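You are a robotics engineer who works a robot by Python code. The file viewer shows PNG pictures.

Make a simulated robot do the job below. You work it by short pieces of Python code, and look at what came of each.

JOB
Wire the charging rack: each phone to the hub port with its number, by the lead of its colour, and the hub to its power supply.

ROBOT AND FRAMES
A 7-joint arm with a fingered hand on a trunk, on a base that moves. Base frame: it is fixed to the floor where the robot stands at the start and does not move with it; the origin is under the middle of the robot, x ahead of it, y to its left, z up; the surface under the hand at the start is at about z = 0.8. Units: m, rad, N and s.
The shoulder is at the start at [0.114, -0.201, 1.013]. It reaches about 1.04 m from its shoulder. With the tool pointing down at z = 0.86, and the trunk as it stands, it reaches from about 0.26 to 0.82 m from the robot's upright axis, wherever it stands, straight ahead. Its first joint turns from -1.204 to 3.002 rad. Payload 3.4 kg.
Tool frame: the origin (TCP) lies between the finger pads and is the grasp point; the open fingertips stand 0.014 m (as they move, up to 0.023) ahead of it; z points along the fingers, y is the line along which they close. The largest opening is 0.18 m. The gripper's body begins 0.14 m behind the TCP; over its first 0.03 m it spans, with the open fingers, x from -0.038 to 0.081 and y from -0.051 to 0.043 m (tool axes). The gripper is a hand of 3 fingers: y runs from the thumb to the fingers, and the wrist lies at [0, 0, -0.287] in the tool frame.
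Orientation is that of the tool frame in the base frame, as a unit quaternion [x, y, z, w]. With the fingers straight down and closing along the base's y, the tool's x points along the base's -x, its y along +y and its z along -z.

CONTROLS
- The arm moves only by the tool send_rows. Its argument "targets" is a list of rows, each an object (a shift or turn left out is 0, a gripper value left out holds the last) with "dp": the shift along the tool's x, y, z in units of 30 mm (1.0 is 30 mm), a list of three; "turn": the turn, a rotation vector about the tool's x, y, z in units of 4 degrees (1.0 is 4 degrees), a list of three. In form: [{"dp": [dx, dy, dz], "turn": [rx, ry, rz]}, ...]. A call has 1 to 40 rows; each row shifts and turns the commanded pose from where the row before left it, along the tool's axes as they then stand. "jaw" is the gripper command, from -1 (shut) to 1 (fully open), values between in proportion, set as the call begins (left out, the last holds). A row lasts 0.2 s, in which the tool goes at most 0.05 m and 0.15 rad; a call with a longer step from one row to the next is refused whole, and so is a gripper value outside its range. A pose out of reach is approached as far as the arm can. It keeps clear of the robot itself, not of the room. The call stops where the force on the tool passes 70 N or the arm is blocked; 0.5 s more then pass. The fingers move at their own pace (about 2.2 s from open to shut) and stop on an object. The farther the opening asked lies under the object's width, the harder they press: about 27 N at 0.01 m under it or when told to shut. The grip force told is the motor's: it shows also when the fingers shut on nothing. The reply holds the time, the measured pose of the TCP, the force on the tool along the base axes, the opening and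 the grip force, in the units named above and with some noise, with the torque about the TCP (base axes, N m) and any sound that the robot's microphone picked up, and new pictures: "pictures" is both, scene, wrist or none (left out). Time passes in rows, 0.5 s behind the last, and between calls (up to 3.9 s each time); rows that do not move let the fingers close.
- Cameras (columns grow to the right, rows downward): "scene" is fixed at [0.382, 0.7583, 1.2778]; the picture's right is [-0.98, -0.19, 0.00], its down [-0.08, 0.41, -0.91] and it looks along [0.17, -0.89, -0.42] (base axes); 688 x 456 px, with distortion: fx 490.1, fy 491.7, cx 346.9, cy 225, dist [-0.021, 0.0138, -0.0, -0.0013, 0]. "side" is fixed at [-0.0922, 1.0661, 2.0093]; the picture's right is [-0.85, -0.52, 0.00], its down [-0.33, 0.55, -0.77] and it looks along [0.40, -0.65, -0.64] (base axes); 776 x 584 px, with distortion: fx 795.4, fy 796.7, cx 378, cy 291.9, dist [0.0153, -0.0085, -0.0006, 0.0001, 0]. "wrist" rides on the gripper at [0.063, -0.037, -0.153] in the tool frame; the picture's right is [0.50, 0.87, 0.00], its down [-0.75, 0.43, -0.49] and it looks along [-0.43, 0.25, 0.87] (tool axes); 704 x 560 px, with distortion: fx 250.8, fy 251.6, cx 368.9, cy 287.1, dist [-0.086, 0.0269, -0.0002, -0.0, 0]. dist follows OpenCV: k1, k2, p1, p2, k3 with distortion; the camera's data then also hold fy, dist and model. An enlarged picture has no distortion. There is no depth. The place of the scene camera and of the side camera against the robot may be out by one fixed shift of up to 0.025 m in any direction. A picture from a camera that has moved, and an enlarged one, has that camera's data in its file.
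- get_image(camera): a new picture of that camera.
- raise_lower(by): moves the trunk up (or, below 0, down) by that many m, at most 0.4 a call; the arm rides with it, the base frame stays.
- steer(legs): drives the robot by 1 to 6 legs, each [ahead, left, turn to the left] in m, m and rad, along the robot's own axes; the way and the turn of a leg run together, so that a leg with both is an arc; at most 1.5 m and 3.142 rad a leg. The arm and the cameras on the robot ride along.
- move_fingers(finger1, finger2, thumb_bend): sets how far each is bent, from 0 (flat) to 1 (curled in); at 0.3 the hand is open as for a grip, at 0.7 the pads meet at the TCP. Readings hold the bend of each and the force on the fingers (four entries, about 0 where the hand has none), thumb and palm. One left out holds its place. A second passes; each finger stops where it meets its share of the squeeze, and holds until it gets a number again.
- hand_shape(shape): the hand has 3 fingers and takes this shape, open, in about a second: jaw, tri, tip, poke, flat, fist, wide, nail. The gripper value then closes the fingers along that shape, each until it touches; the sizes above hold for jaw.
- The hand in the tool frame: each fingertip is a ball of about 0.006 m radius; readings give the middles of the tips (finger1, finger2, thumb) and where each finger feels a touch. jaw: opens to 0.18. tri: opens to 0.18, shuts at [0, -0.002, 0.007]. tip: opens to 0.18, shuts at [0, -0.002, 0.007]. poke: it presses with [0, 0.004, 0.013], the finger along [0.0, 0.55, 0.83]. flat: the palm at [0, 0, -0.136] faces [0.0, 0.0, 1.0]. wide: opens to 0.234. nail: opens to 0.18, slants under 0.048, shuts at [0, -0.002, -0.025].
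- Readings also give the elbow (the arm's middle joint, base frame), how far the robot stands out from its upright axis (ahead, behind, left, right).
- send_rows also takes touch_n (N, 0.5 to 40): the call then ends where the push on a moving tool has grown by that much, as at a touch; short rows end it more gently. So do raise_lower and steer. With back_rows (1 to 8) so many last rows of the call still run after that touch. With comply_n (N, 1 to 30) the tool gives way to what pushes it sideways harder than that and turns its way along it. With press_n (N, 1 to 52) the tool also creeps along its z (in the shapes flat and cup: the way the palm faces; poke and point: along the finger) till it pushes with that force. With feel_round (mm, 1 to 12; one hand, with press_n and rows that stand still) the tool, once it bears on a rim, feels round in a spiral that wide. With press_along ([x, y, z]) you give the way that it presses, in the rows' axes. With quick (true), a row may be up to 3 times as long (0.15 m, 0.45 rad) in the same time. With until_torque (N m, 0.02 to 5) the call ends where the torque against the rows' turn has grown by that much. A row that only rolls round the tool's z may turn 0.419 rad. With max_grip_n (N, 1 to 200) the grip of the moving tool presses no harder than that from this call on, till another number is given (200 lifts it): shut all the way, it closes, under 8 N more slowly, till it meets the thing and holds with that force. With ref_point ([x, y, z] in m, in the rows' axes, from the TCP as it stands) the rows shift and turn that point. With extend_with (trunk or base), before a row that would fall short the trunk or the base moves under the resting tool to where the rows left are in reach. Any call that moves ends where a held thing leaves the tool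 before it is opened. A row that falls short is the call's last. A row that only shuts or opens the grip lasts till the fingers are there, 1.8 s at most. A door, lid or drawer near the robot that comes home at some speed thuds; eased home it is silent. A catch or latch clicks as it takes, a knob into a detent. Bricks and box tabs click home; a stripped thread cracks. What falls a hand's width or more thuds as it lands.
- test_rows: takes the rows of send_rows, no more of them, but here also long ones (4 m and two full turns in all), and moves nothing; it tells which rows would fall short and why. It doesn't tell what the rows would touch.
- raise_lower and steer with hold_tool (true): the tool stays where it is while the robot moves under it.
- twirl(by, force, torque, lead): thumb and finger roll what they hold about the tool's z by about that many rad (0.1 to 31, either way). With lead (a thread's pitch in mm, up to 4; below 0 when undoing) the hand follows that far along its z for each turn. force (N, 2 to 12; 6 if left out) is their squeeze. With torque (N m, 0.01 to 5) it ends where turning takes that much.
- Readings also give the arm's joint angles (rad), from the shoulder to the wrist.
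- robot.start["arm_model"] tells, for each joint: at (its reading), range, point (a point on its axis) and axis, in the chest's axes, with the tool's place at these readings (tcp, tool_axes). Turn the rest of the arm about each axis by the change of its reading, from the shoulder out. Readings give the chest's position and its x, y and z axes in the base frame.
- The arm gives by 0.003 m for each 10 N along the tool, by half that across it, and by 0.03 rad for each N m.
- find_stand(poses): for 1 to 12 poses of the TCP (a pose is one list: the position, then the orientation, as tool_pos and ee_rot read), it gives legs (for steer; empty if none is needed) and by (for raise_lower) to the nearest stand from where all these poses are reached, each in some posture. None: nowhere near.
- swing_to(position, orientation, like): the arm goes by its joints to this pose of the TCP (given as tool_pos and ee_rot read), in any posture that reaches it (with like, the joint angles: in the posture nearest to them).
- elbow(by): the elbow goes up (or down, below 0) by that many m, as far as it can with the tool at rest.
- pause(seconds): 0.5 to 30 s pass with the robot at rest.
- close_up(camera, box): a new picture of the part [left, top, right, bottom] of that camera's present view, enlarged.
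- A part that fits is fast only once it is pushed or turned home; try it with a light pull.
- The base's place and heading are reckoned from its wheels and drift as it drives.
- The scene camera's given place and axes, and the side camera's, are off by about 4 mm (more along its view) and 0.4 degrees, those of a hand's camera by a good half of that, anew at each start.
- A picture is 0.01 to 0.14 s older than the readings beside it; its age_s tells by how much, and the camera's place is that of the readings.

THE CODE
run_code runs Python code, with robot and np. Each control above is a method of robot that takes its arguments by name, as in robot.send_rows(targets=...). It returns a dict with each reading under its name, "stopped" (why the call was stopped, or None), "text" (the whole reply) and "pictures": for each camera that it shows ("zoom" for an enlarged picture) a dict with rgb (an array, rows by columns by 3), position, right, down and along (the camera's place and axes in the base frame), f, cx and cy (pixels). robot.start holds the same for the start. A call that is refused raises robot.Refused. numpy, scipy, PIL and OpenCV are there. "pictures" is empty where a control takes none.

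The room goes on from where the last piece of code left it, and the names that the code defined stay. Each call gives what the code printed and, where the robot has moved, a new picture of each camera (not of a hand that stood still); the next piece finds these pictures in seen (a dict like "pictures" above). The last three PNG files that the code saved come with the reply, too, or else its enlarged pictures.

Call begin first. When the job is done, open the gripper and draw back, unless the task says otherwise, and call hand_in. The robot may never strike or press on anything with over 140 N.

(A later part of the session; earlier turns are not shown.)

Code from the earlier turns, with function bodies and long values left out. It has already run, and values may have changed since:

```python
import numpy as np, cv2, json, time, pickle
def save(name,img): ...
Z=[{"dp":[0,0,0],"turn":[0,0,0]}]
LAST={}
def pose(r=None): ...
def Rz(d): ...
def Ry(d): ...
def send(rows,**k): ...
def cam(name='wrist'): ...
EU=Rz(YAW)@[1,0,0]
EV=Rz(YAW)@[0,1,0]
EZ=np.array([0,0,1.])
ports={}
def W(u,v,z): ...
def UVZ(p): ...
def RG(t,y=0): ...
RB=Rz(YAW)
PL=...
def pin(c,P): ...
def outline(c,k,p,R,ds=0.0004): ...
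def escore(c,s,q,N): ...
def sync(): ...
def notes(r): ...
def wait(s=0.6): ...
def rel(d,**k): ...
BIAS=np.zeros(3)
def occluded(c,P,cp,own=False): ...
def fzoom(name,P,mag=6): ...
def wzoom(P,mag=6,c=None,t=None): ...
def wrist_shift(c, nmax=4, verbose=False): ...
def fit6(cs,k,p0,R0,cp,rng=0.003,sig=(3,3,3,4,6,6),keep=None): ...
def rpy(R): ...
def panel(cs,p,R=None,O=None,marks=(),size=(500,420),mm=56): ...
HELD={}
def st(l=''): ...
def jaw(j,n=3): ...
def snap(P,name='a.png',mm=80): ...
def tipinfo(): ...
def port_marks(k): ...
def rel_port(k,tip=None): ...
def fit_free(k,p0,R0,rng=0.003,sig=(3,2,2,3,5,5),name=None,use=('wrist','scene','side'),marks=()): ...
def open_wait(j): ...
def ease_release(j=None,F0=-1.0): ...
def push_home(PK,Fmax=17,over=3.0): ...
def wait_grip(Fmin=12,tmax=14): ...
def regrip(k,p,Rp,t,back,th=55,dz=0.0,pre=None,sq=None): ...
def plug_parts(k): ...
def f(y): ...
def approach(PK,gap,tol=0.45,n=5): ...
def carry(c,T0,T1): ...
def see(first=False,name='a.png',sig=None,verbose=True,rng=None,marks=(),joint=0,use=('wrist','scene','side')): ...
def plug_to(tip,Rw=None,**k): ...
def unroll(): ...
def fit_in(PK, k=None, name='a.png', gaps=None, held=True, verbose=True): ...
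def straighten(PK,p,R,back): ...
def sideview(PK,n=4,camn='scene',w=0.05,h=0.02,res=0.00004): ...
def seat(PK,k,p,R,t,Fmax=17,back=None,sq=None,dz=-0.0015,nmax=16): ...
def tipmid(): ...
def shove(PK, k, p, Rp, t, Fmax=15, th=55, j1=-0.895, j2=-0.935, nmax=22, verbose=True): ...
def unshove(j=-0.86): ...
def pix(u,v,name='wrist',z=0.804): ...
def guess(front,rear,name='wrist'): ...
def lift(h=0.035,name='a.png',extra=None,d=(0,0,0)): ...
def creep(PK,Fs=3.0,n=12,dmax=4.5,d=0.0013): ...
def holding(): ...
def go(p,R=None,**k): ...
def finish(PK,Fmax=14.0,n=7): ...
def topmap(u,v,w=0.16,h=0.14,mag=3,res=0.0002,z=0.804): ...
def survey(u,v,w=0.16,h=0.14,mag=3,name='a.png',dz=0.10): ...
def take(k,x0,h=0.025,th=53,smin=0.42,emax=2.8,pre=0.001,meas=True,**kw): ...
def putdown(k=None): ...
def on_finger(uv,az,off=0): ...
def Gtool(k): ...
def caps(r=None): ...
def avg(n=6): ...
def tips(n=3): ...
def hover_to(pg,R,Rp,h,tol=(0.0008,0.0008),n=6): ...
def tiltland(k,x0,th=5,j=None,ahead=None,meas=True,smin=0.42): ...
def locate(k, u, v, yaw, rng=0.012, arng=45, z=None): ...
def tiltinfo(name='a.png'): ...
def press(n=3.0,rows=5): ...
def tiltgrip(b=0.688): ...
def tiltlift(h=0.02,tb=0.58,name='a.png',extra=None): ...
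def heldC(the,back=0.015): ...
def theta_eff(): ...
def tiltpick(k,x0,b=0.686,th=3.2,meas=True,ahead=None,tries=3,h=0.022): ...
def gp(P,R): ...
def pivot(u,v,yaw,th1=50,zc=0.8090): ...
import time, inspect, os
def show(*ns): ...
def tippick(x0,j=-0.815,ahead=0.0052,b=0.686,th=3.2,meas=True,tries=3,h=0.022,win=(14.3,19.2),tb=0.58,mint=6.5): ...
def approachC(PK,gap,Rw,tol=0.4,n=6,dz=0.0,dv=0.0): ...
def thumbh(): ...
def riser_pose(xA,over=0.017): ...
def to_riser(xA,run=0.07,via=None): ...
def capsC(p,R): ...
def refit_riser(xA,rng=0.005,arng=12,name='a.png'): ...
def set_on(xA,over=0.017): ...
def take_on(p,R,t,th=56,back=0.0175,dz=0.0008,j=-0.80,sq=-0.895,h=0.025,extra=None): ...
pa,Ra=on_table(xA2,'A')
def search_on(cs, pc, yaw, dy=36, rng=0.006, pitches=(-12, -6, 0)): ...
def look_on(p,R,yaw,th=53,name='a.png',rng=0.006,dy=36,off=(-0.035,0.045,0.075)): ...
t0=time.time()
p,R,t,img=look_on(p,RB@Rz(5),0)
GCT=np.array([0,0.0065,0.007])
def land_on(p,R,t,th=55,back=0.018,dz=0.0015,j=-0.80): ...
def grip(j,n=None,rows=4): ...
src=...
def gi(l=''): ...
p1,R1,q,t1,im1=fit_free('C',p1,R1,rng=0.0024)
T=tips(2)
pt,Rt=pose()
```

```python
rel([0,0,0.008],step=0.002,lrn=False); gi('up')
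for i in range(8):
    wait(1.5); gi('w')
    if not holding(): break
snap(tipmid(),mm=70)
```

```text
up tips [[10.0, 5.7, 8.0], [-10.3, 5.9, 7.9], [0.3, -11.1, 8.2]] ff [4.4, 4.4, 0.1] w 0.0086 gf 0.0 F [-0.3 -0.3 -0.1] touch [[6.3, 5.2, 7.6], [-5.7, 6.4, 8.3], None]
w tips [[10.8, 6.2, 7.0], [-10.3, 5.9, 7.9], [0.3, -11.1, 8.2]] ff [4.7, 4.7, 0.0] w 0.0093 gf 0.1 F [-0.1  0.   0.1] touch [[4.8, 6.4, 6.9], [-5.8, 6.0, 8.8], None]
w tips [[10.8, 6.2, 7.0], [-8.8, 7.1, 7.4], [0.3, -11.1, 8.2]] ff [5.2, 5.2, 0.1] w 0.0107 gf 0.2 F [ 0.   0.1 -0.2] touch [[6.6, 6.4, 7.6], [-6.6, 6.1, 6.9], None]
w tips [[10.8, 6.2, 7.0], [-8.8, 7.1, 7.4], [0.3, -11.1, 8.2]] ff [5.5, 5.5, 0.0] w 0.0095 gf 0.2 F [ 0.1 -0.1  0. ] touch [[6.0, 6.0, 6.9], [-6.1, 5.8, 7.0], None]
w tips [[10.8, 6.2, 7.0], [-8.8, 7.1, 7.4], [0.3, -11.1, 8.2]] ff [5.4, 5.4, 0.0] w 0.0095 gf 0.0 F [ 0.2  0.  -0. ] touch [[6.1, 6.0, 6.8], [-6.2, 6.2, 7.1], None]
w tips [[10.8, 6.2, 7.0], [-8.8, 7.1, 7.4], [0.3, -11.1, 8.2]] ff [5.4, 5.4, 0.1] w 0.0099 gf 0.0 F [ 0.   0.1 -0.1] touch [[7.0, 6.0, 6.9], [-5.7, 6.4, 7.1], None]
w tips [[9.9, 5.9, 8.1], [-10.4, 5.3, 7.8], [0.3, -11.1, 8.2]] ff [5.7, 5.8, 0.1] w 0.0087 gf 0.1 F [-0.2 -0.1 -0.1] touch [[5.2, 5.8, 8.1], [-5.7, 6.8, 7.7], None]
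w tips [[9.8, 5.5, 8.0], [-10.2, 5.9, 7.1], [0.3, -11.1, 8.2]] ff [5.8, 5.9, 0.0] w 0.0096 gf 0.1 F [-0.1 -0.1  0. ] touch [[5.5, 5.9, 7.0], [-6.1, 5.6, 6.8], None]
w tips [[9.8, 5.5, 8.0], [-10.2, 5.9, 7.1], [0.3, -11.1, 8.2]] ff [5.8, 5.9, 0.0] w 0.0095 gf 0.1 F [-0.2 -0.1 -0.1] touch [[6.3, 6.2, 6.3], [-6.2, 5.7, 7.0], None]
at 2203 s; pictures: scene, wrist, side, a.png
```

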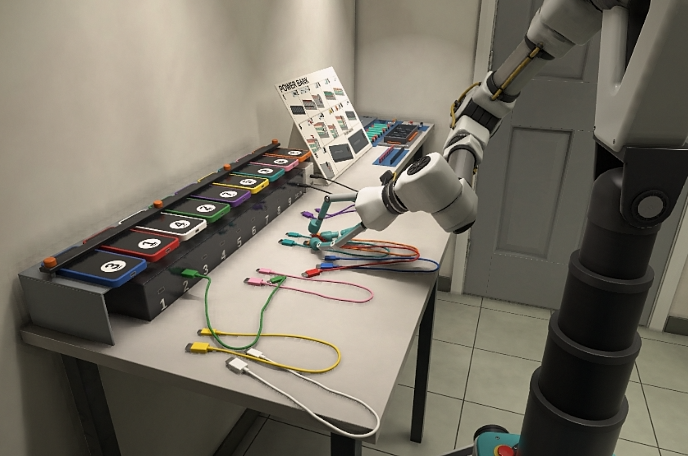

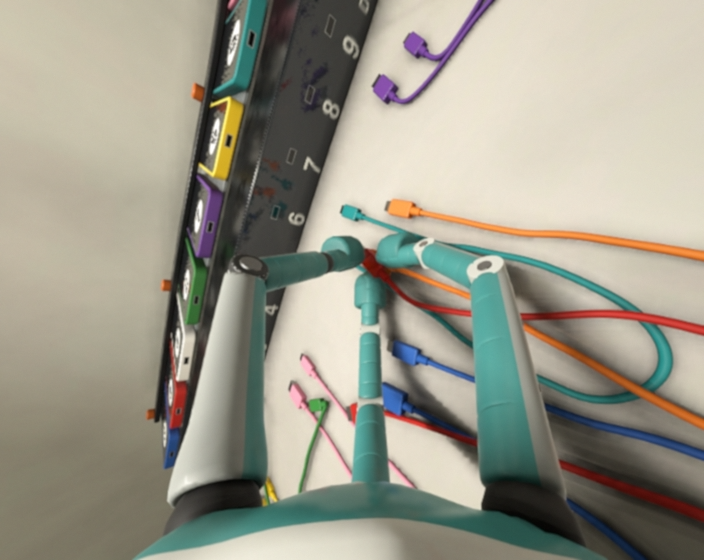

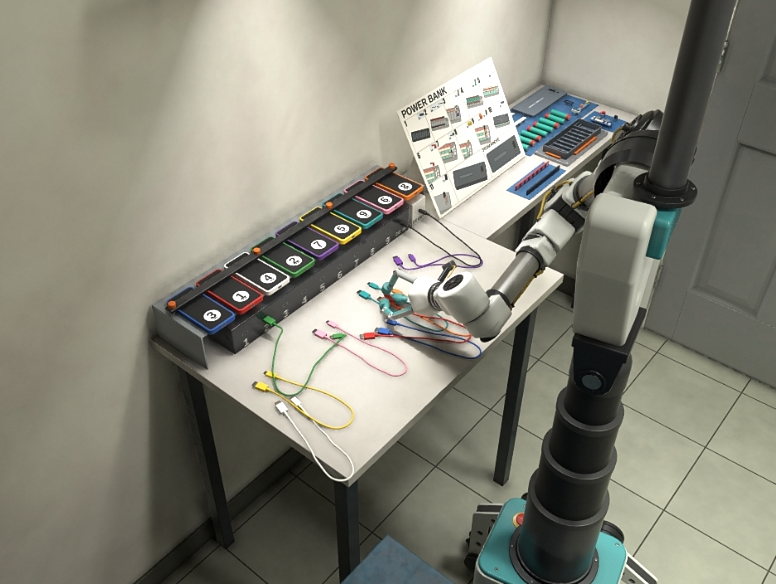

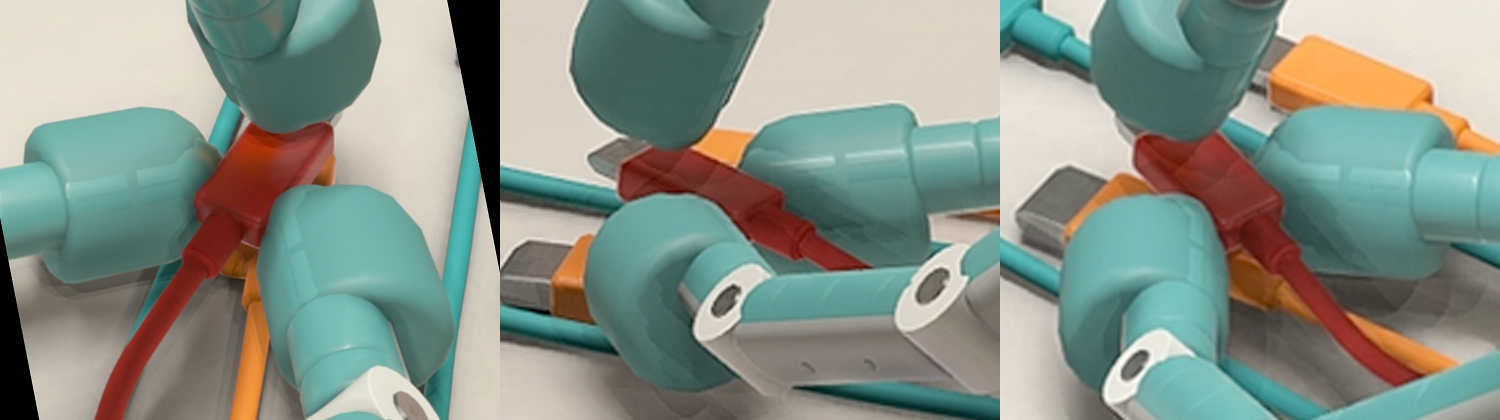

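```python
r=send(Z*3,max_grip_n=200); notes(r); gi('nolimit')
for i in range(2): wait(1.5); gi('w')
if min(LAST['finger forces'][:2])<9:
    grip(-0.905,None,3); gi('-0.905')
    for i in range(6):
        wait(1.5); gi('w')
        if not holding(): break
snap(tipmid(),mm=70)
```

```text
nolimit tips [[10.2, 6.2, 8.2], [-10.2, 5.9, 7.1], [0.3, -11.1, 8.2]] ff [6.3, 6.4, 0.1] w 0.0092 gf 0.0 F [ 0.1  0.  -0. ] touch [[6.9, 5.6, 7.9], [-6.6, 6.3, 6.3], None]
w tips [[10.0, 6.2, 7.1], [-10.2, 5.9, 7.1], [0.3, -11.1, 8.2]] ff [6.2, 6.2, 0.1] w 0.0097 gf 0.0 F [-0.  -0.2 -0.1] touch [[6.7, 5.8, 7.1], [-5.9, 6.3, 7.7], None]
w tips [[10.0, 6.2, 7.1], [-10.2, 5.9, 7.1], [0.3, -11.1, 8.2]] ff [6.1, 6.1, 0.0] w 0.0101 gf 0.0 F [-0.  -0.2 -0.1] touch [[6.5, 5.7, 7.4], [-6.1, 6.0, 6.8], None]
-0.905 tips [[10.2, 5.5, 7.9], [-9.8, 5.4, 6.9], [-0.5, -9.9, 8.1]] ff [4.4, 4.3, 0.0] w 0.008 gf 0.0 F [ 0.1  0.1 -0. ] touch [[5.5, 4.9, 8.3], [-5.6, 4.9, 7.0], None]
w tips [[10.5, 5.0, 6.7], [-9.8, 5.4, 6.9], [-0.5, -9.9, 8.1]] ff [5.9, 5.9, 0.0] w 0.0081 gf 0.0 F [-0.1 -0.  -0.2] touch [[6.1, 5.2, 6.2], [-6.2, 5.3, 7.4], None]
w tips [[9.7, 5.7, 8.4], [-9.8, 5.4, 6.9], [-0.5, -9.9, 8.1]] ff [7.2, 7.2, 0.1] w 0.0076 gf 0.0 F [ 0.1  0.1 -0.1] touch [[5.5, 5.2, 8.4], [-6.7, 4.6, 6.4], None]
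w tips [[9.9, 6.1, 7.1], [-9.8, 5.4, 6.9], [-0.5, -9.9, 8.1]] ff [7.9, 7.8, 0.0] w 0.0084 gf 0.0 F [-0.1 -0.   0. ] touch [[6.2, 7.1, 7.1], [-5.8, 4.6, 6.8], None]
w tips [[9.9, 4.4, 7.8], [-10.6, 5.1, 8.1], [-0.5, -9.9, 8.1]] ff [8.4, 8.3, 0.1] w 0.0072 gf 0.0 F [-0.2 -0.1 -0. ] touch [[6.5, 5.3, 8.1], [-6.3, 5.6, 7.9], None]
w tips [[10.3, 5.5, 7.6], [-9.9, 5.0, 6.9], [-0.5, -9.9, 8.1]] ff [9.9, 9.9, 0.1] w 0.0078 gf 0.1 F [ 0.1  0.  -0.2] touch [[5.0, 4.9, 6.5], [-6.3, 5.3, 7.1], None]
w tips [[10.4, 5.6, 8.2], [-9.9, 5.0, 6.9], [-0.5, -9.9, 8.1]] ff [9.8, 9.8, 0.0] w 0.0078 gf 0.1 F [ 0.2 -0.2 -0.2] touch [[6.0, 4.6, 6.4], [-6.3, 5.4, 7.2], None]
at 2217 s; pictures: scene, wrist, side, a.png
```

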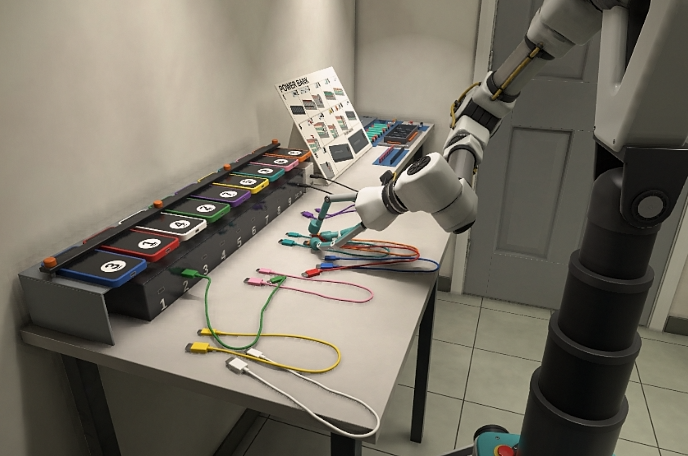

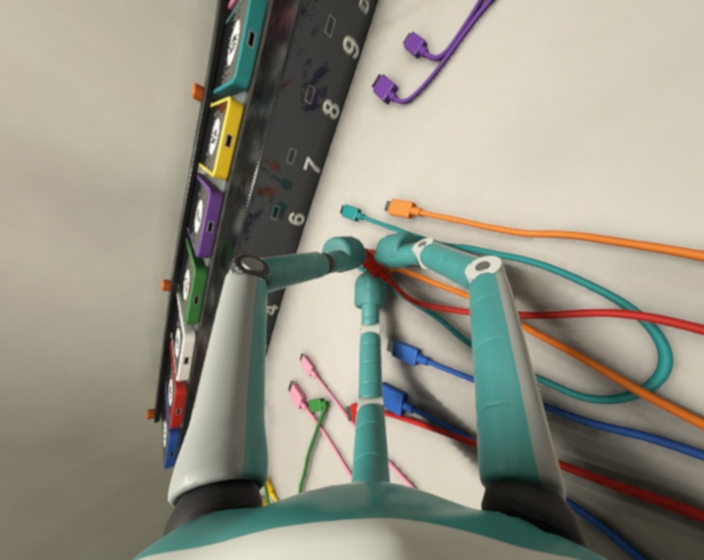

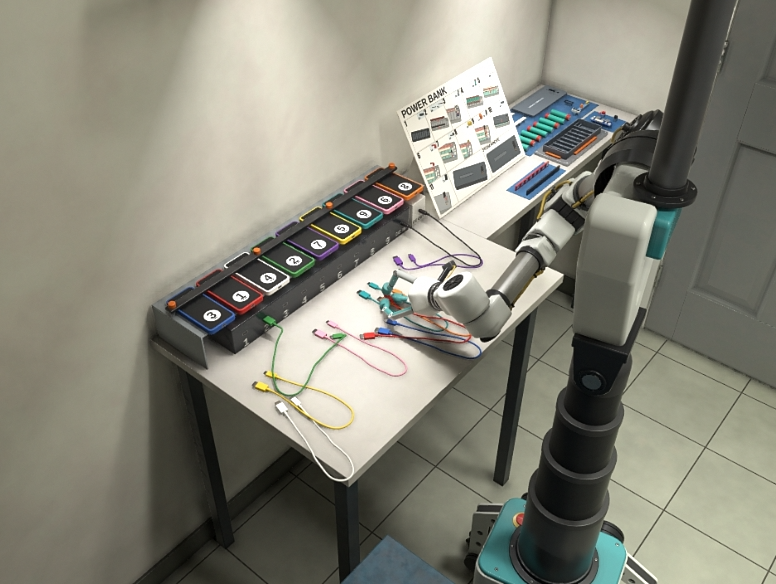

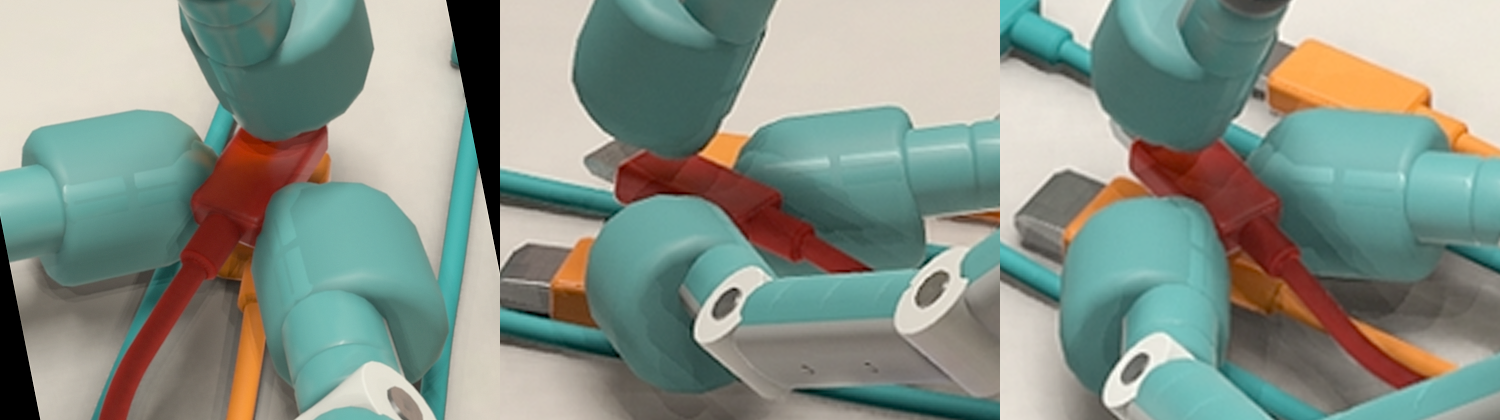

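```python
HELD['back']=0.0168
lift(0.03); gi('lifted'); print(theta_eff())
PK='red'
plug_to(W(0.68,0.03,0.93),step=0.012,w=0)
plug_to(W(0.70,0.2372,0.925),step=0.012,w=0)
plug_to(ports[PK]-0.04*EU,step=0.008)
see(True,marks=[port_marks(PK)],sig=(2,2,2,3,6,5),rng=0.0024); print(theta_eff(),thumbh()); gi()
```

```text
lifted p [602.8 -37.6 856.2] F [ 0.1  0.2 -0. ] b [0.68, 0.68, 0.69] ff [11.6, 11.6, 0.0] touch [[6.5, 5.6, 6.7], [-6.0, 5.4, 7.1], None]
  t [-0.2  1.   0.6] 4 tip [630.32 -42.53 852.15] rpy [  0.5  -7.3 -14.5] slip [1.9 1.2 3.6] [0.47, 0.58, 0.64]
  grip in plug frame [-19.   -1.2  -0.2]
lifted tips [[10.0, 5.5, 6.4], [-9.2, 4.6, 6.6], [-0.5, -9.9, 8.1]] ff [12.2, 12.2, 0.0] w 0.0076 gf 0.1 F [ 0.1 -0.1  0. ] touch [[6.0, 5.1, 7.1], [-5.9, 5.8, 6.5], None]
47.88752431005148
  t [ 1.4 -0.2  1.1] 4 tip [718.43 236.72 897.01] rpy [-0.1 -0.7  0.4] slip [-3.2  0.1 -0.8] [0.6, 0.58, 0.61]
47.26934538779943 [-46.9  -1.3   5.5]
 tips [[9.1, 5.0, 6.9], [-9.2, 4.9, 8.0], [-0.5, -9.9, 8.1]] ff [13.7, 13.7, 0.0] w 0.0075 gf 0.0 F [ 0.2 -0.5 -0.2] touch [[6.3, 5.0, 7.1], [-6.1, 5.2, 6.2], None]
at 2231 s; pictures: scene, wrist, side, a.png
```

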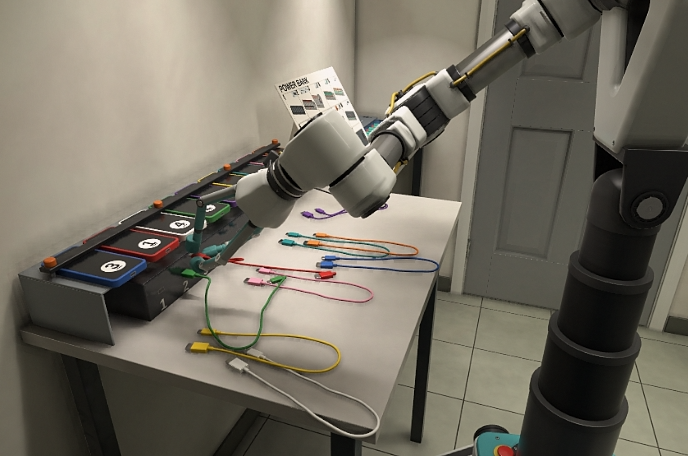

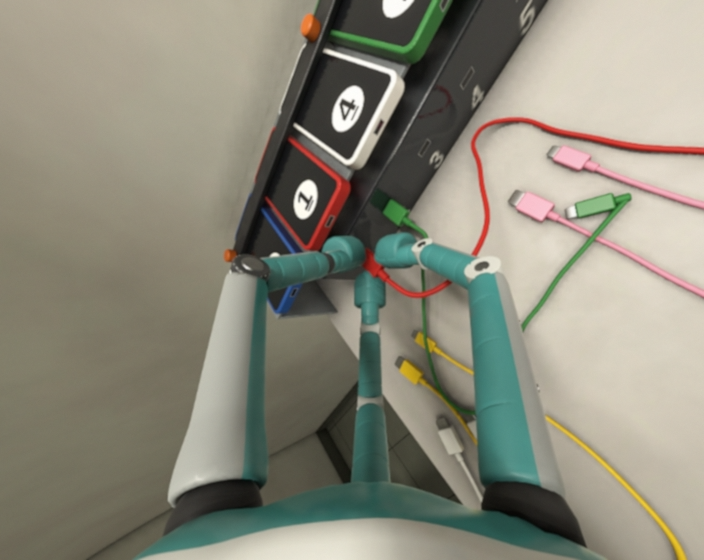

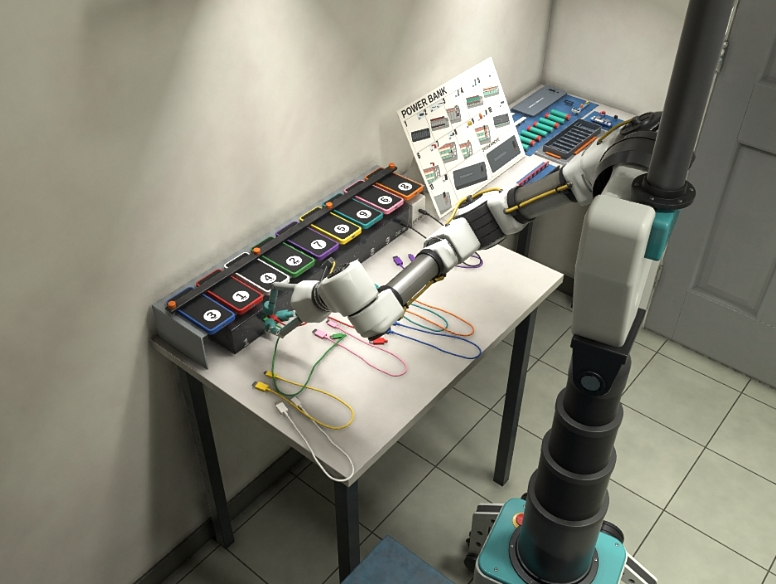

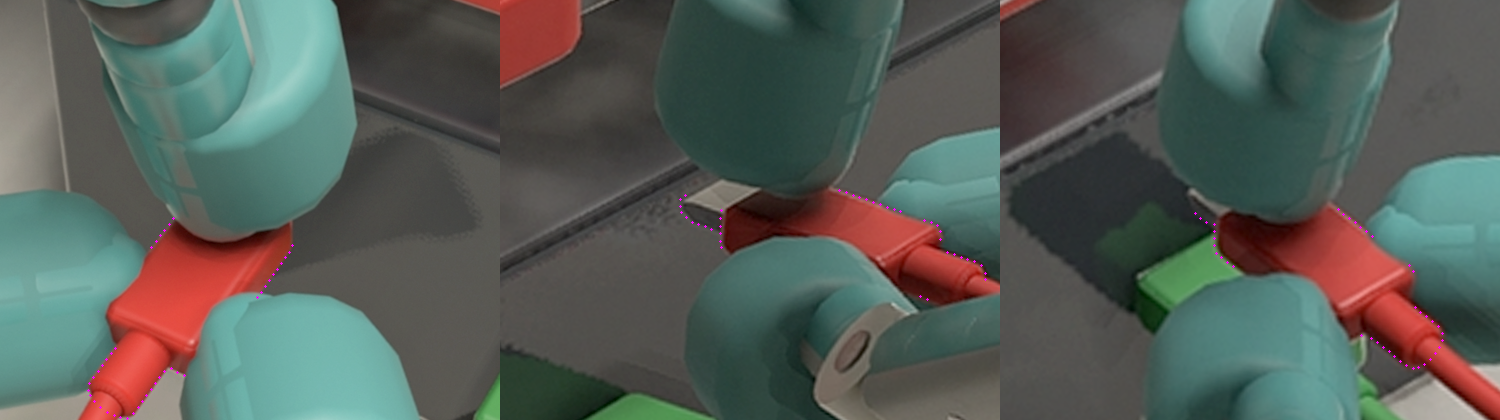

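```python
plug_to(ports[PK]-0.012*EU,step=0.005); see(False,marks=[port_marks(PK)],name=None)
approach(PK,0.004); see(False,marks=[port_marks(PK)],name=None); print(rel_port(PK)); im0=HELD['img']
e=rel_port(PK)
if max(abs(e[1]),abs(e[2]))>0.5: approach(PK,0.003)
e,F=creep(PK,3.5,n=10,dmax=5,d=0.0012); gi()
p,R,t,img=fit_in(PK,name=None); save('a.png',np.vstack([im0,img]))
```

```text
t [ 1.  -0.   0.3] 4 tip [747.14 237.73 898.17] rpy [ 0.2 -0.  -0.3] slip [ 0.5 -0.6  0.6] [0.62, 0.58, 0.59]
  approach [-1.41  0.68 -0.48] tries 5
  t [1.1 1.3 1.8] 4 tip [756.51 237.75 896.69] rpy [ 0.2 -0.3 -0.2] slip [-1.1 -1.4 -1.6] [0.62, 0.57, 0.54]
[-2.4636  0.5522 -0.6084]
  approach [-2.14  0.78 -0.01] tries 5
  creep [(-3.2, -0.5, 0.6, -0.5), (-0.5, 0.7, 0.3, -1.8), (-0.6, 0.3, 0.3, -2.6), (-0.8, -0.4, -0.1, -4.0)]
 tips [[9.0, 5.4, 6.7], [-8.7, 6.3, 7.2], [-0.5, -9.9, 8.1]] ff [15.5, 15.6, 0.1] w 0.0076 gf 0.0 F [-4.  -0.  -0.4] touch [[6.4, 6.6, 6.6], [-5.4, 6.4, 7.5], None]
  in red front [-5.13  0.52 -0.23] rpy [ 0.4 -2.5 -0. ] [0.61, 0.58, 0.57] t [ 1.2 -0.5  1.1]
at 2250 s; pictures: scene, wrist, side, a.png
```

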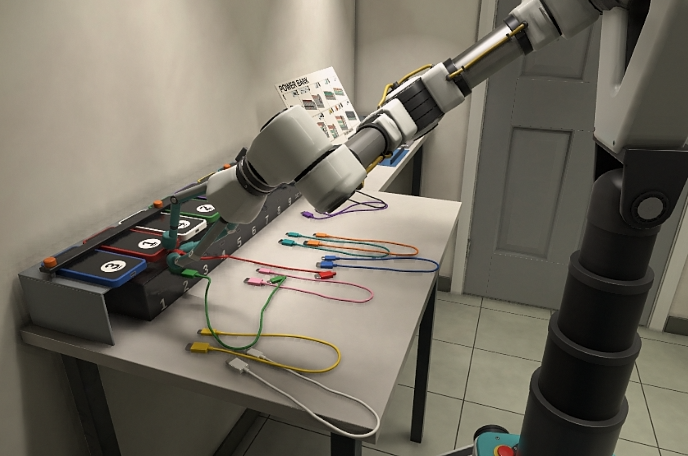

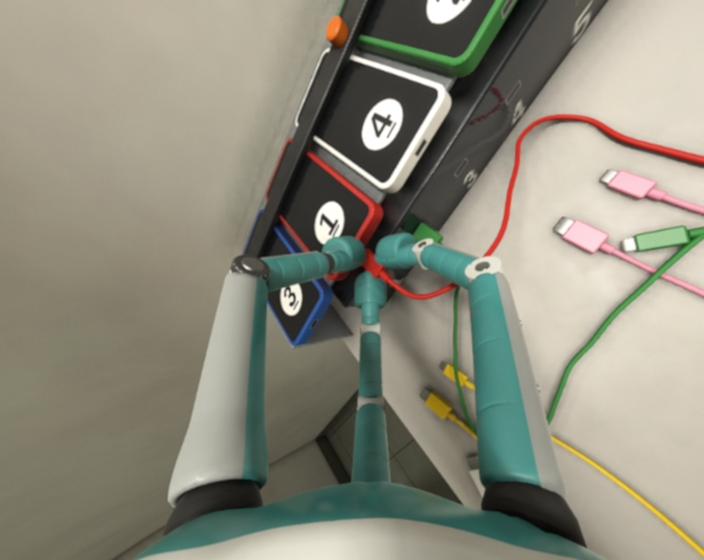

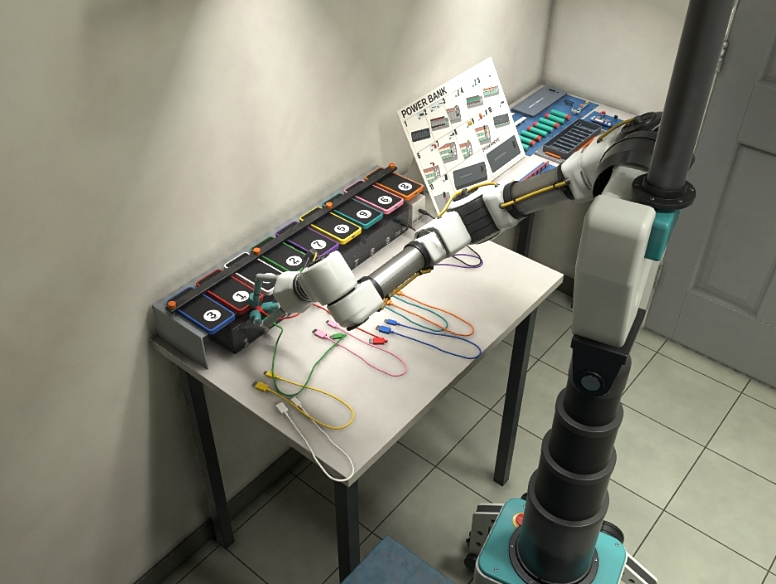

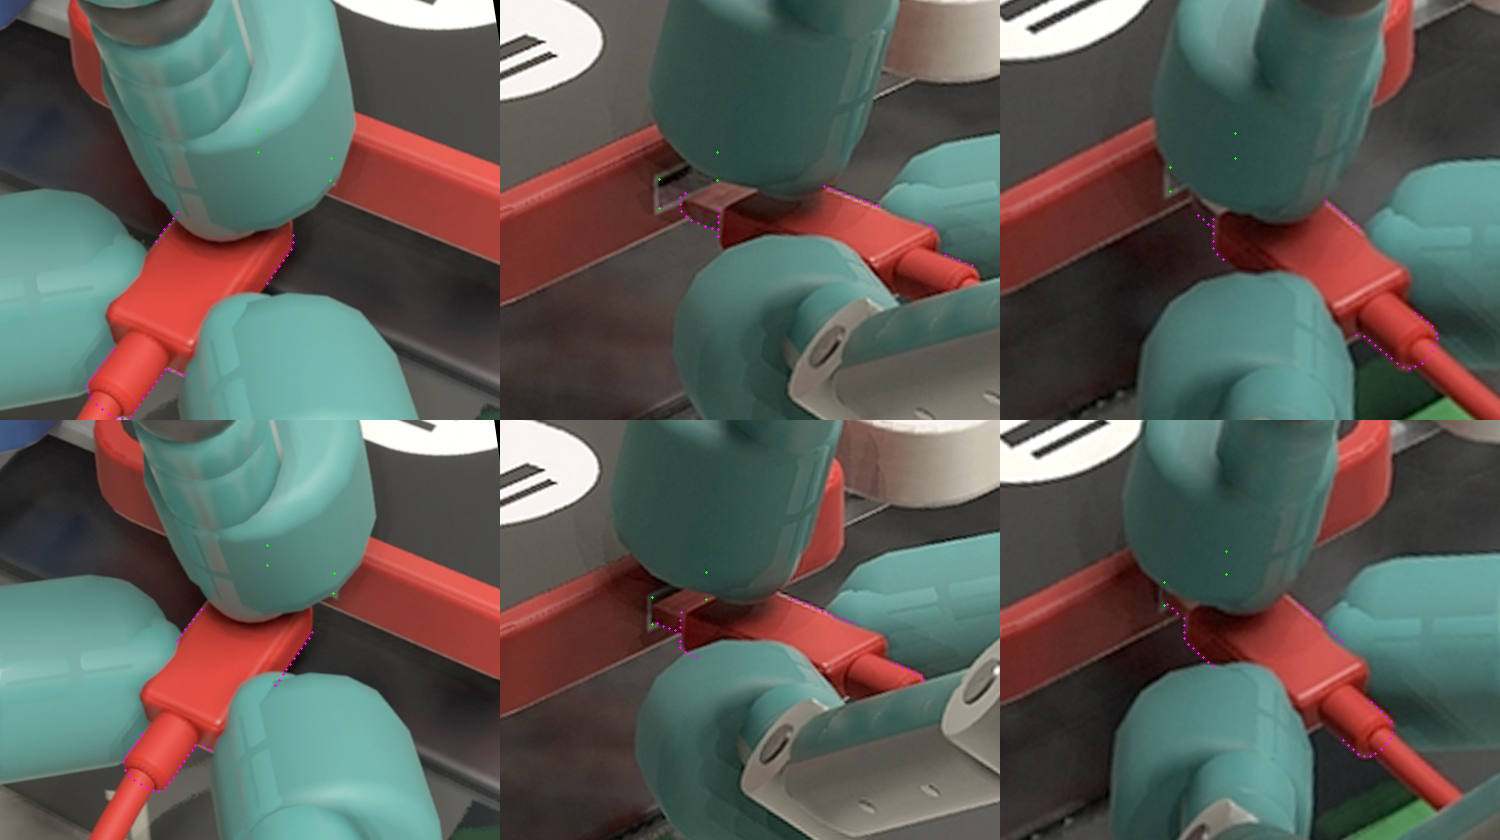

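```python
sn=push_home(PK,Fmax=14); gi()
p,R,t,img=fit_in(PK)
```

```text
push [(2.9, -4.4, 0.1), (4.3, -6.4, 0.0), (5.5, -6.8, 0.0), (6.5, -8.6, 0.0), (6.6, -9.7, 0.0), (6.3, -10.0, 0.5), (7.9, -10.8, 1.0), (8.0, -12.3, 4.4), (8.7, -15.2, 6.5)] no snap
  end p [740.5 237.1 905.9] F [-15.2  -1.1  -0.2] b [0.68, 0.68, 0.68] ff [16.5, 15.3, 6.5] touch [[5.9, 4.4, 7.4], [-5.9, 4.8, 7.0], [0.5, -10.3, 13.5]]
 tips [[8.7, 4.6, 6.9], [-8.9, 5.3, 6.0], [0.3, -9.8, 6.0]] ff [16.5, 15.3, 6.5] w 0.0094 gf 0.1 F [-15.2  -1.1  -0.2] touch [[5.9, 4.4, 7.4], [-5.9, 4.8, 7.0], [0.5, -10.3, 13.5]]
  in red front [-2.51  0.32  0.02] rpy [ 1.1 -0.8 -1.5] [0.64, 0.62, 0.58] t [1.1 0.2 1.1]
at 2260 s; pictures: scene, wrist, side, a.png
```

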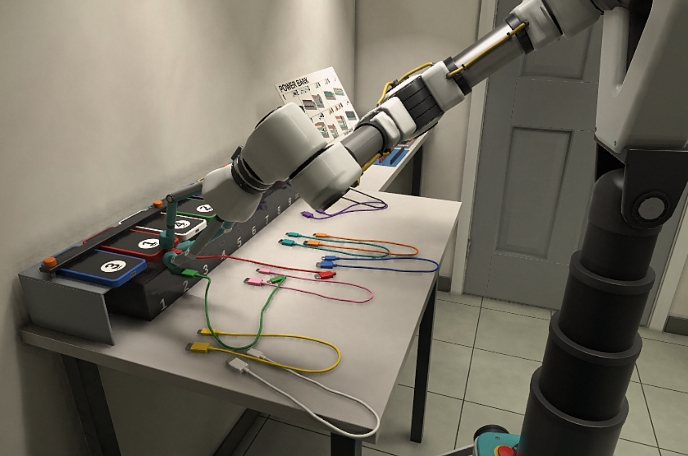

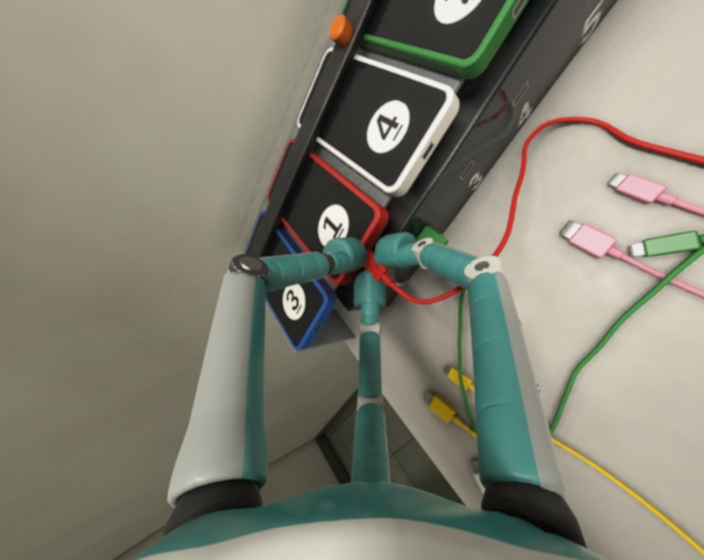

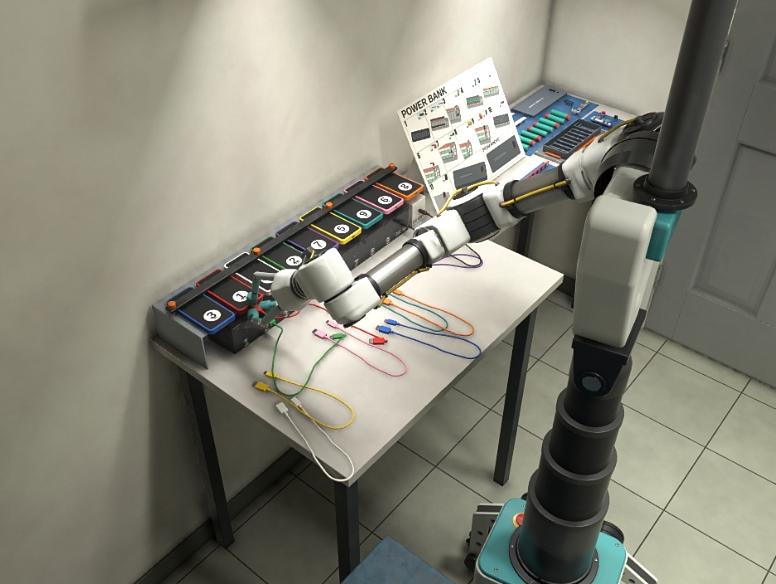

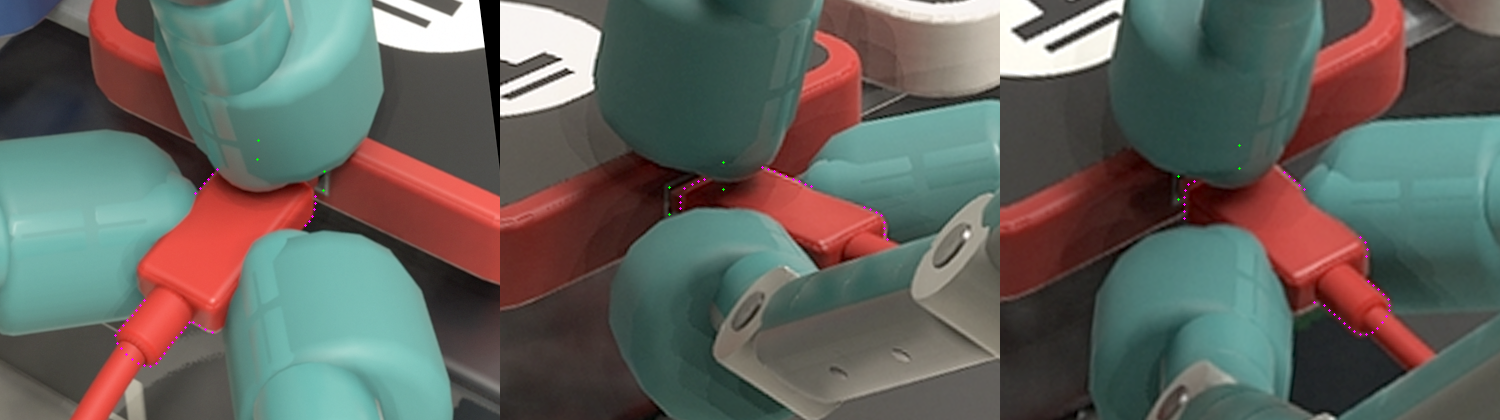

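```python
src='''
def ease(F0=-1.0):
    for i in range(12):
        F=UVZ(LAST['mean force'])
        if F[0]>F0-1.5: break
        rel(-np.clip((F0-F[0])*0.0004,0.0009,0.003)*EU+np.clip(F[1]*0.0003,-0.001,0.001)*EV+np.clip(F[2]*0.0003,-0.001,0.001)*EZ,lrn=False,w=0.5)
def backshift(PK,k,p,Rp,t,th=55,j2=None,gap=0.0062,dz=0.0):
    # from a side grip on a half-seated plug to a grip on its tail
    j2=j2 or -0.935; ease(); ok=open_wait({'A':-0.76,'C':-0.79}[k]); st('  open'); sync(); HELD.clear()
    L=PL[k]['L']/1000; R=RG(th,0); G=np.array([0,0.0049,0.007]); Gw=p-(L+gap)*Rp[:,0]+[0,0,dz]; pg=Gw-t-R@G
    go(pg,R,step=0.003,astep=0.03)
    for i in range(4):
        e=UVZ(pose()[0]-pg)*1000
        if max(abs(e[1]),abs(e[2]))<0.7 and e[0]<1: break
        go(pg+0.0007*EU*(i%2*2-1),R,step=0.002)
    print('  astride',np.round(e,1)); jaw(j2,4); wait(0.5); gi('  narrowed')
def push_back(PK,k,t,Fmax=14,nmax=16,d0=0.0014):
    L=PL[k]['L']; log=[]; snapd=False
    for i in range(nmax):
        m=rel_port(PK,tipmid()+t)
        d=d0*EU-np.clip(m[1]*0.0002,-0.0005,0.0005)*EV*(abs(m[1])>0.8)-np.clip(m[2]*0.0002,-0.0005,0.0005)*EZ*(abs(m[2])>0.8)
        rel(d,lrn=False,w=0); txt=LAST['text']; wait(0.5); txt+=LAST['text']; snapd|='snap' in txt or 'click' in txt
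        F=UVZ(LAST['mean force']); m=rel_port(PK,tipmid()+t); T=np.array(LAST['fingertips'])*1000
        log.append(tuple(round(float(x),1) for x in (m[0],m[2],F[0],(T[0,0]-T[1,0])/2,LAST['finger forces'][0],LAST['finger forces'][4])))
        if F[0]<-Fmax or m[0]>-(L-1.0): break
    print('  push (u,z,F,x,ff,thumb)',log,'SNAP' if snapd else ''); gi('  end')
    return snapd
'''
open('/workdir/lib42.py','w').write(src); exec(src)
backshift(PK,'C',p,R,t)
p,R,t,img=fit_in(PK,'C',held=False)
T=tips(2); pt,Rt=pose(); print('tips in plug frame',np.round((pt+t+T@Rt.T-p)@R*1000,1).tolist())
```

```text
open p [738.  235.6 905.5] F [ 0.3 -0.2 -0.2] b [0.66, 0.66, 0.65] ff [0.1, 0.0, 0.0] touch []
  astride [ 0.2  0.3 -0. ]
  narrowed tips [[8.1, 3.8, 6.2], [-6.6, 3.9, 6.3], [0.1, -5.2, 4.7]] ff [4.2, 2.8, 1.4] w 0.0091 gf 5.0 F [-2.1 -0.4  0. ] touch [[4.5, 1.9, 9.4], [-3.1, 2.8, 6.6], [0.2, -1.1, 8.6]]
  in red front [-4.24  0.63  0.04] rpy [ 0.2  0.9 -5.5] [0.34, 0.58, 0.55] t [0.5 1.9 1.5]
tips in plug frame [[-27.2, -6.3, 1.9], [-28.5, 7.3, 3.6], [-25.1, 0.6, 9.9]]
at 2274 s; pictures: scene, wrist, side, a.png
```

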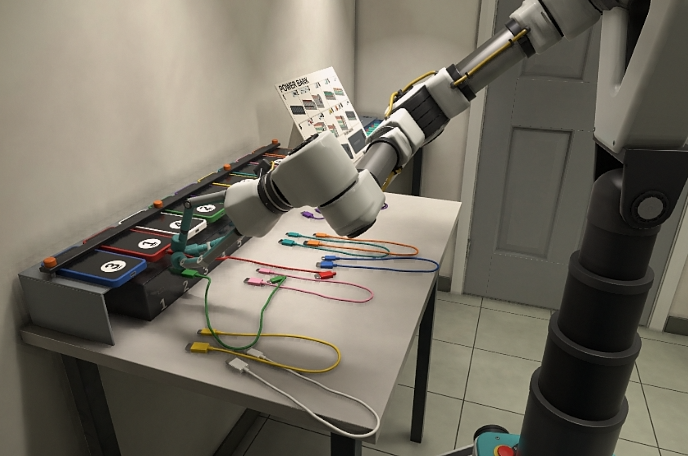

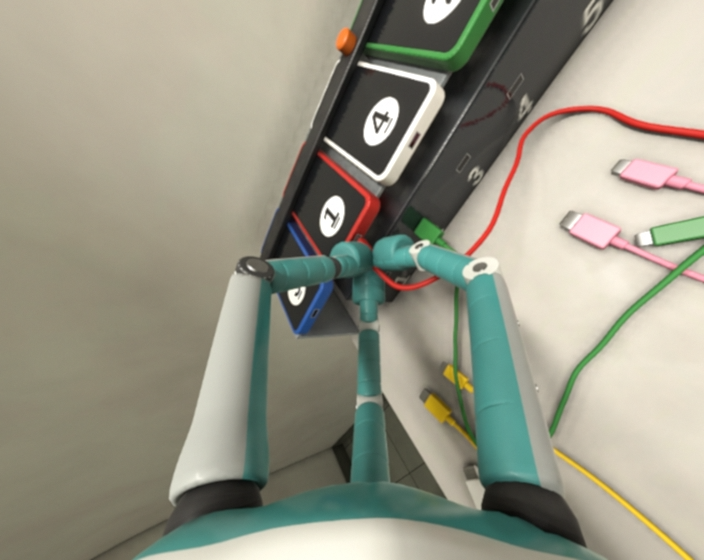

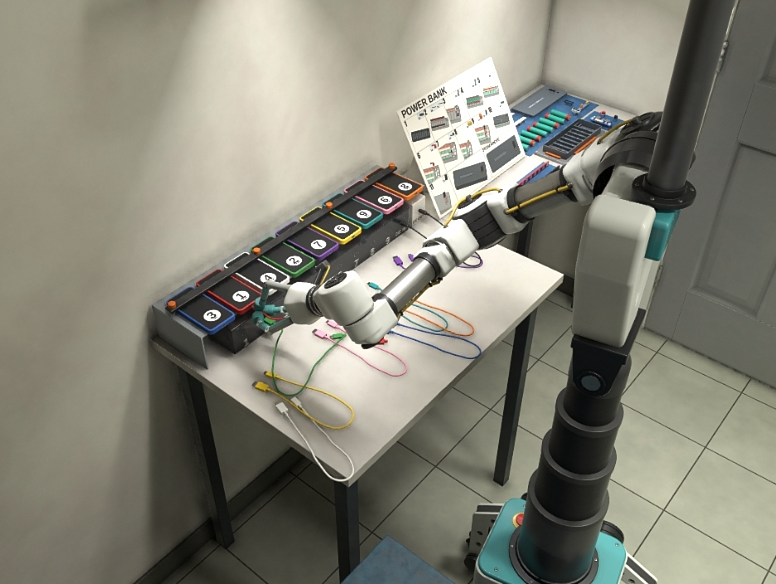

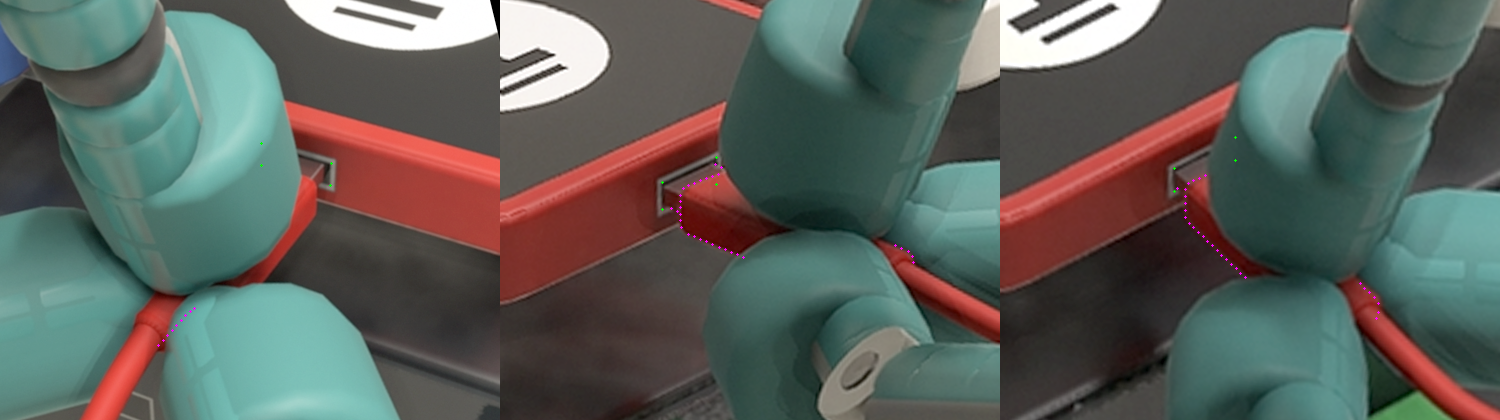

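```python
m=rel_port(PK,tipmid()+t); print(np.round(m,1))
rel(W(0,-m[1]*0.0008,-m[2]*0.0005),step=0.001,lrn=False); print(np.round(rel_port(PK,tipmid()+t),1)); gi()
sn=push_back(PK,'C',t,Fmax=14)
p,R,t,img=fit_in(PK,'C',held=False)
```

```text
[-31.6   3.8   3.1]
!! stopped in row 4: the held thing left the tool; the commanded pose is now the measured one
STOPPED: stopped in row 4: the held thing left the tool; the commanded pose is now the measured one
[-32.2  -0.1  -2.4]
 tips [[8.3, 4.2, 6.9], [-9.8, 5.2, 7.8], [-0.1, -8.6, 7.1]] ff [0.6, 1.7, 0.0] w 0.0054 gf 0.0 F [-1.3  0.6 -0.4] touch [[3.9, 2.9, 9.9], [-5.9, 2.9, 9.5], None]
!! heard: snap
  push (u,z,F,x,ff,thumb) [(-31.5, -4.3, -3.2, 7.9, 1.4, 0.0), (-31.3, -0.1, -5.8, 8.3, 2.7, 0.0), (-29.8, -2.9, -7.9, 8.2, 4.5, 0.0), (-29.7, -1.7, -9.6, 8.4, 5.4, 0.0), (-27.3, 0.8, -8.1, 9.8, 8.3, 0.1), (-25.7, -1.0, -10.0, 9.4, 12.5, 0.0), (-25.4, 1.5, -10.7, 8.4, 14.8, 0.0), (-26.0, 0.6, -11.5, 8.8, 15.8, 0.0), (-25.4, -1.7, -14.7, 8.4, 17.7, 0.0)] SNAP
  end tips [[8.2, 6.4, 7.0], [-8.7, 4.7, 7.7], [-0.1, -8.6, 7.1]] ff [17.7, 5.0, 0.0] w 0.005 gf 0.0 F [-14.7  -3.4   0. ] touch [[7.3, 4.1, 8.6], [-4.4, 3.9, 8.7], None]
  in red front [-0.31  0.02 -0.48] rpy [ -1.1 -11.6   5.2] [0.6, 0.54, 0.5] t [0.2 1.  1. ]
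at 2289 s; pictures: scene, wrist, side, a.png
```

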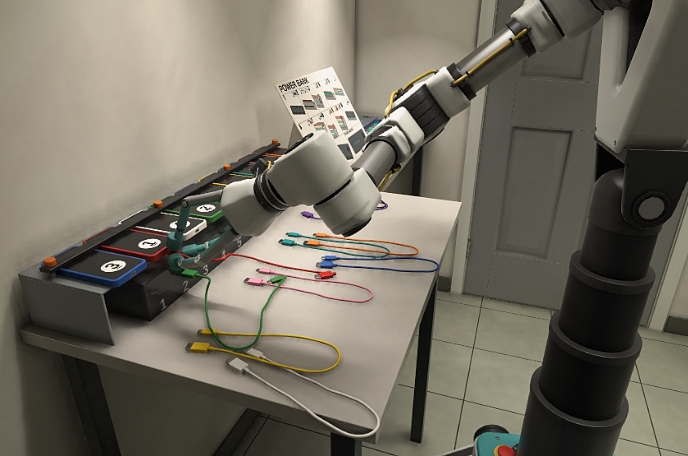

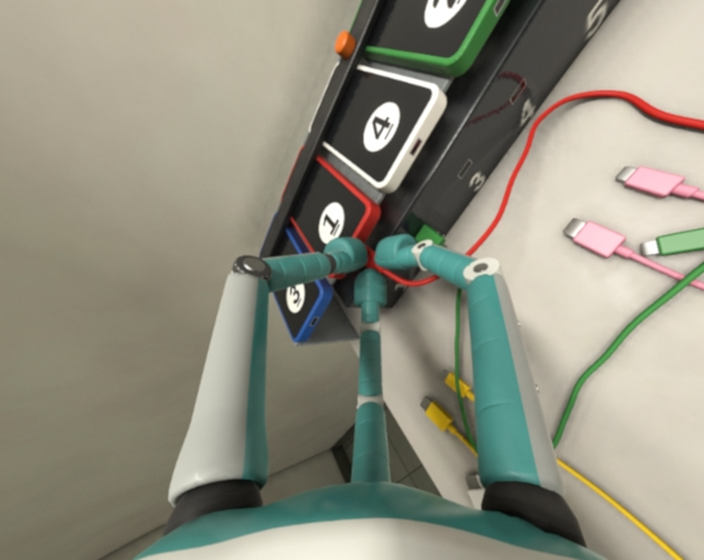

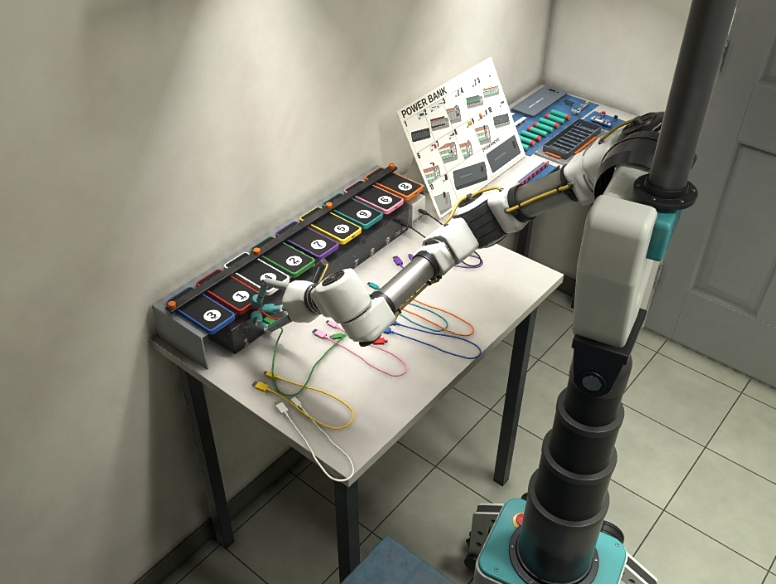

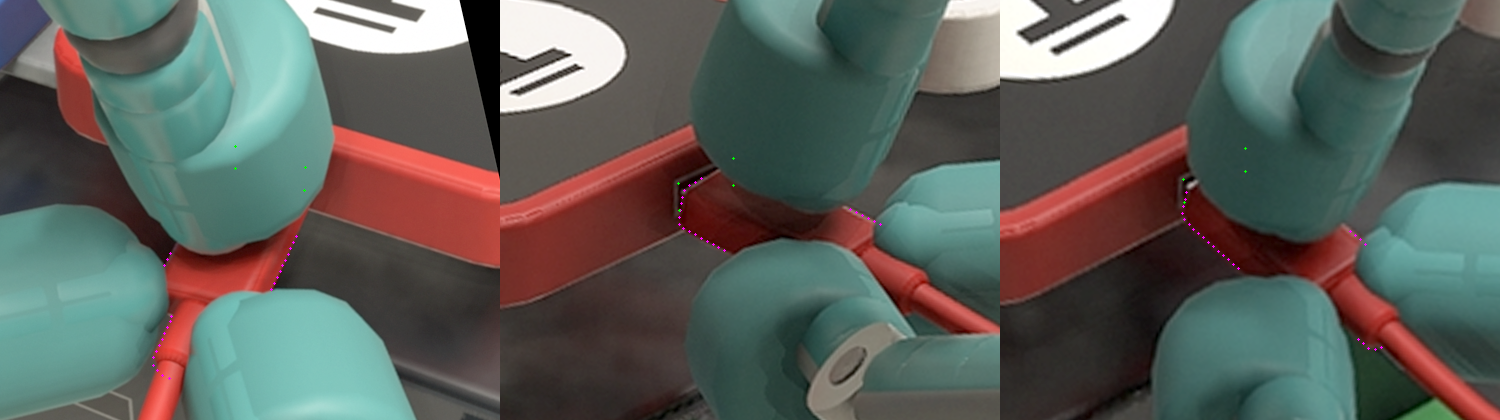

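```python
unshove(-0.80)
p,R,t,img=fit_in(PK,'C',held=False,name=None)
sideview(PK)
```

```text
opened p [727.8 237.6 903.9] F [-0.  -0.1  0.1] b [0.66, 0.66, 0.66] ff [0.0, 0.0, 0.0] touch []
  in red front [-0.06  0.26 -0.11] rpy [ 0.2 -1.3 -1.1] [0.67, 0.63, 0.58] t [1.1 0.7 1.4]
at 2299 s; pictures: scene, wrist, side, 3821_zoom.png, 3822_zoom.png, 3823_zoom.png
```

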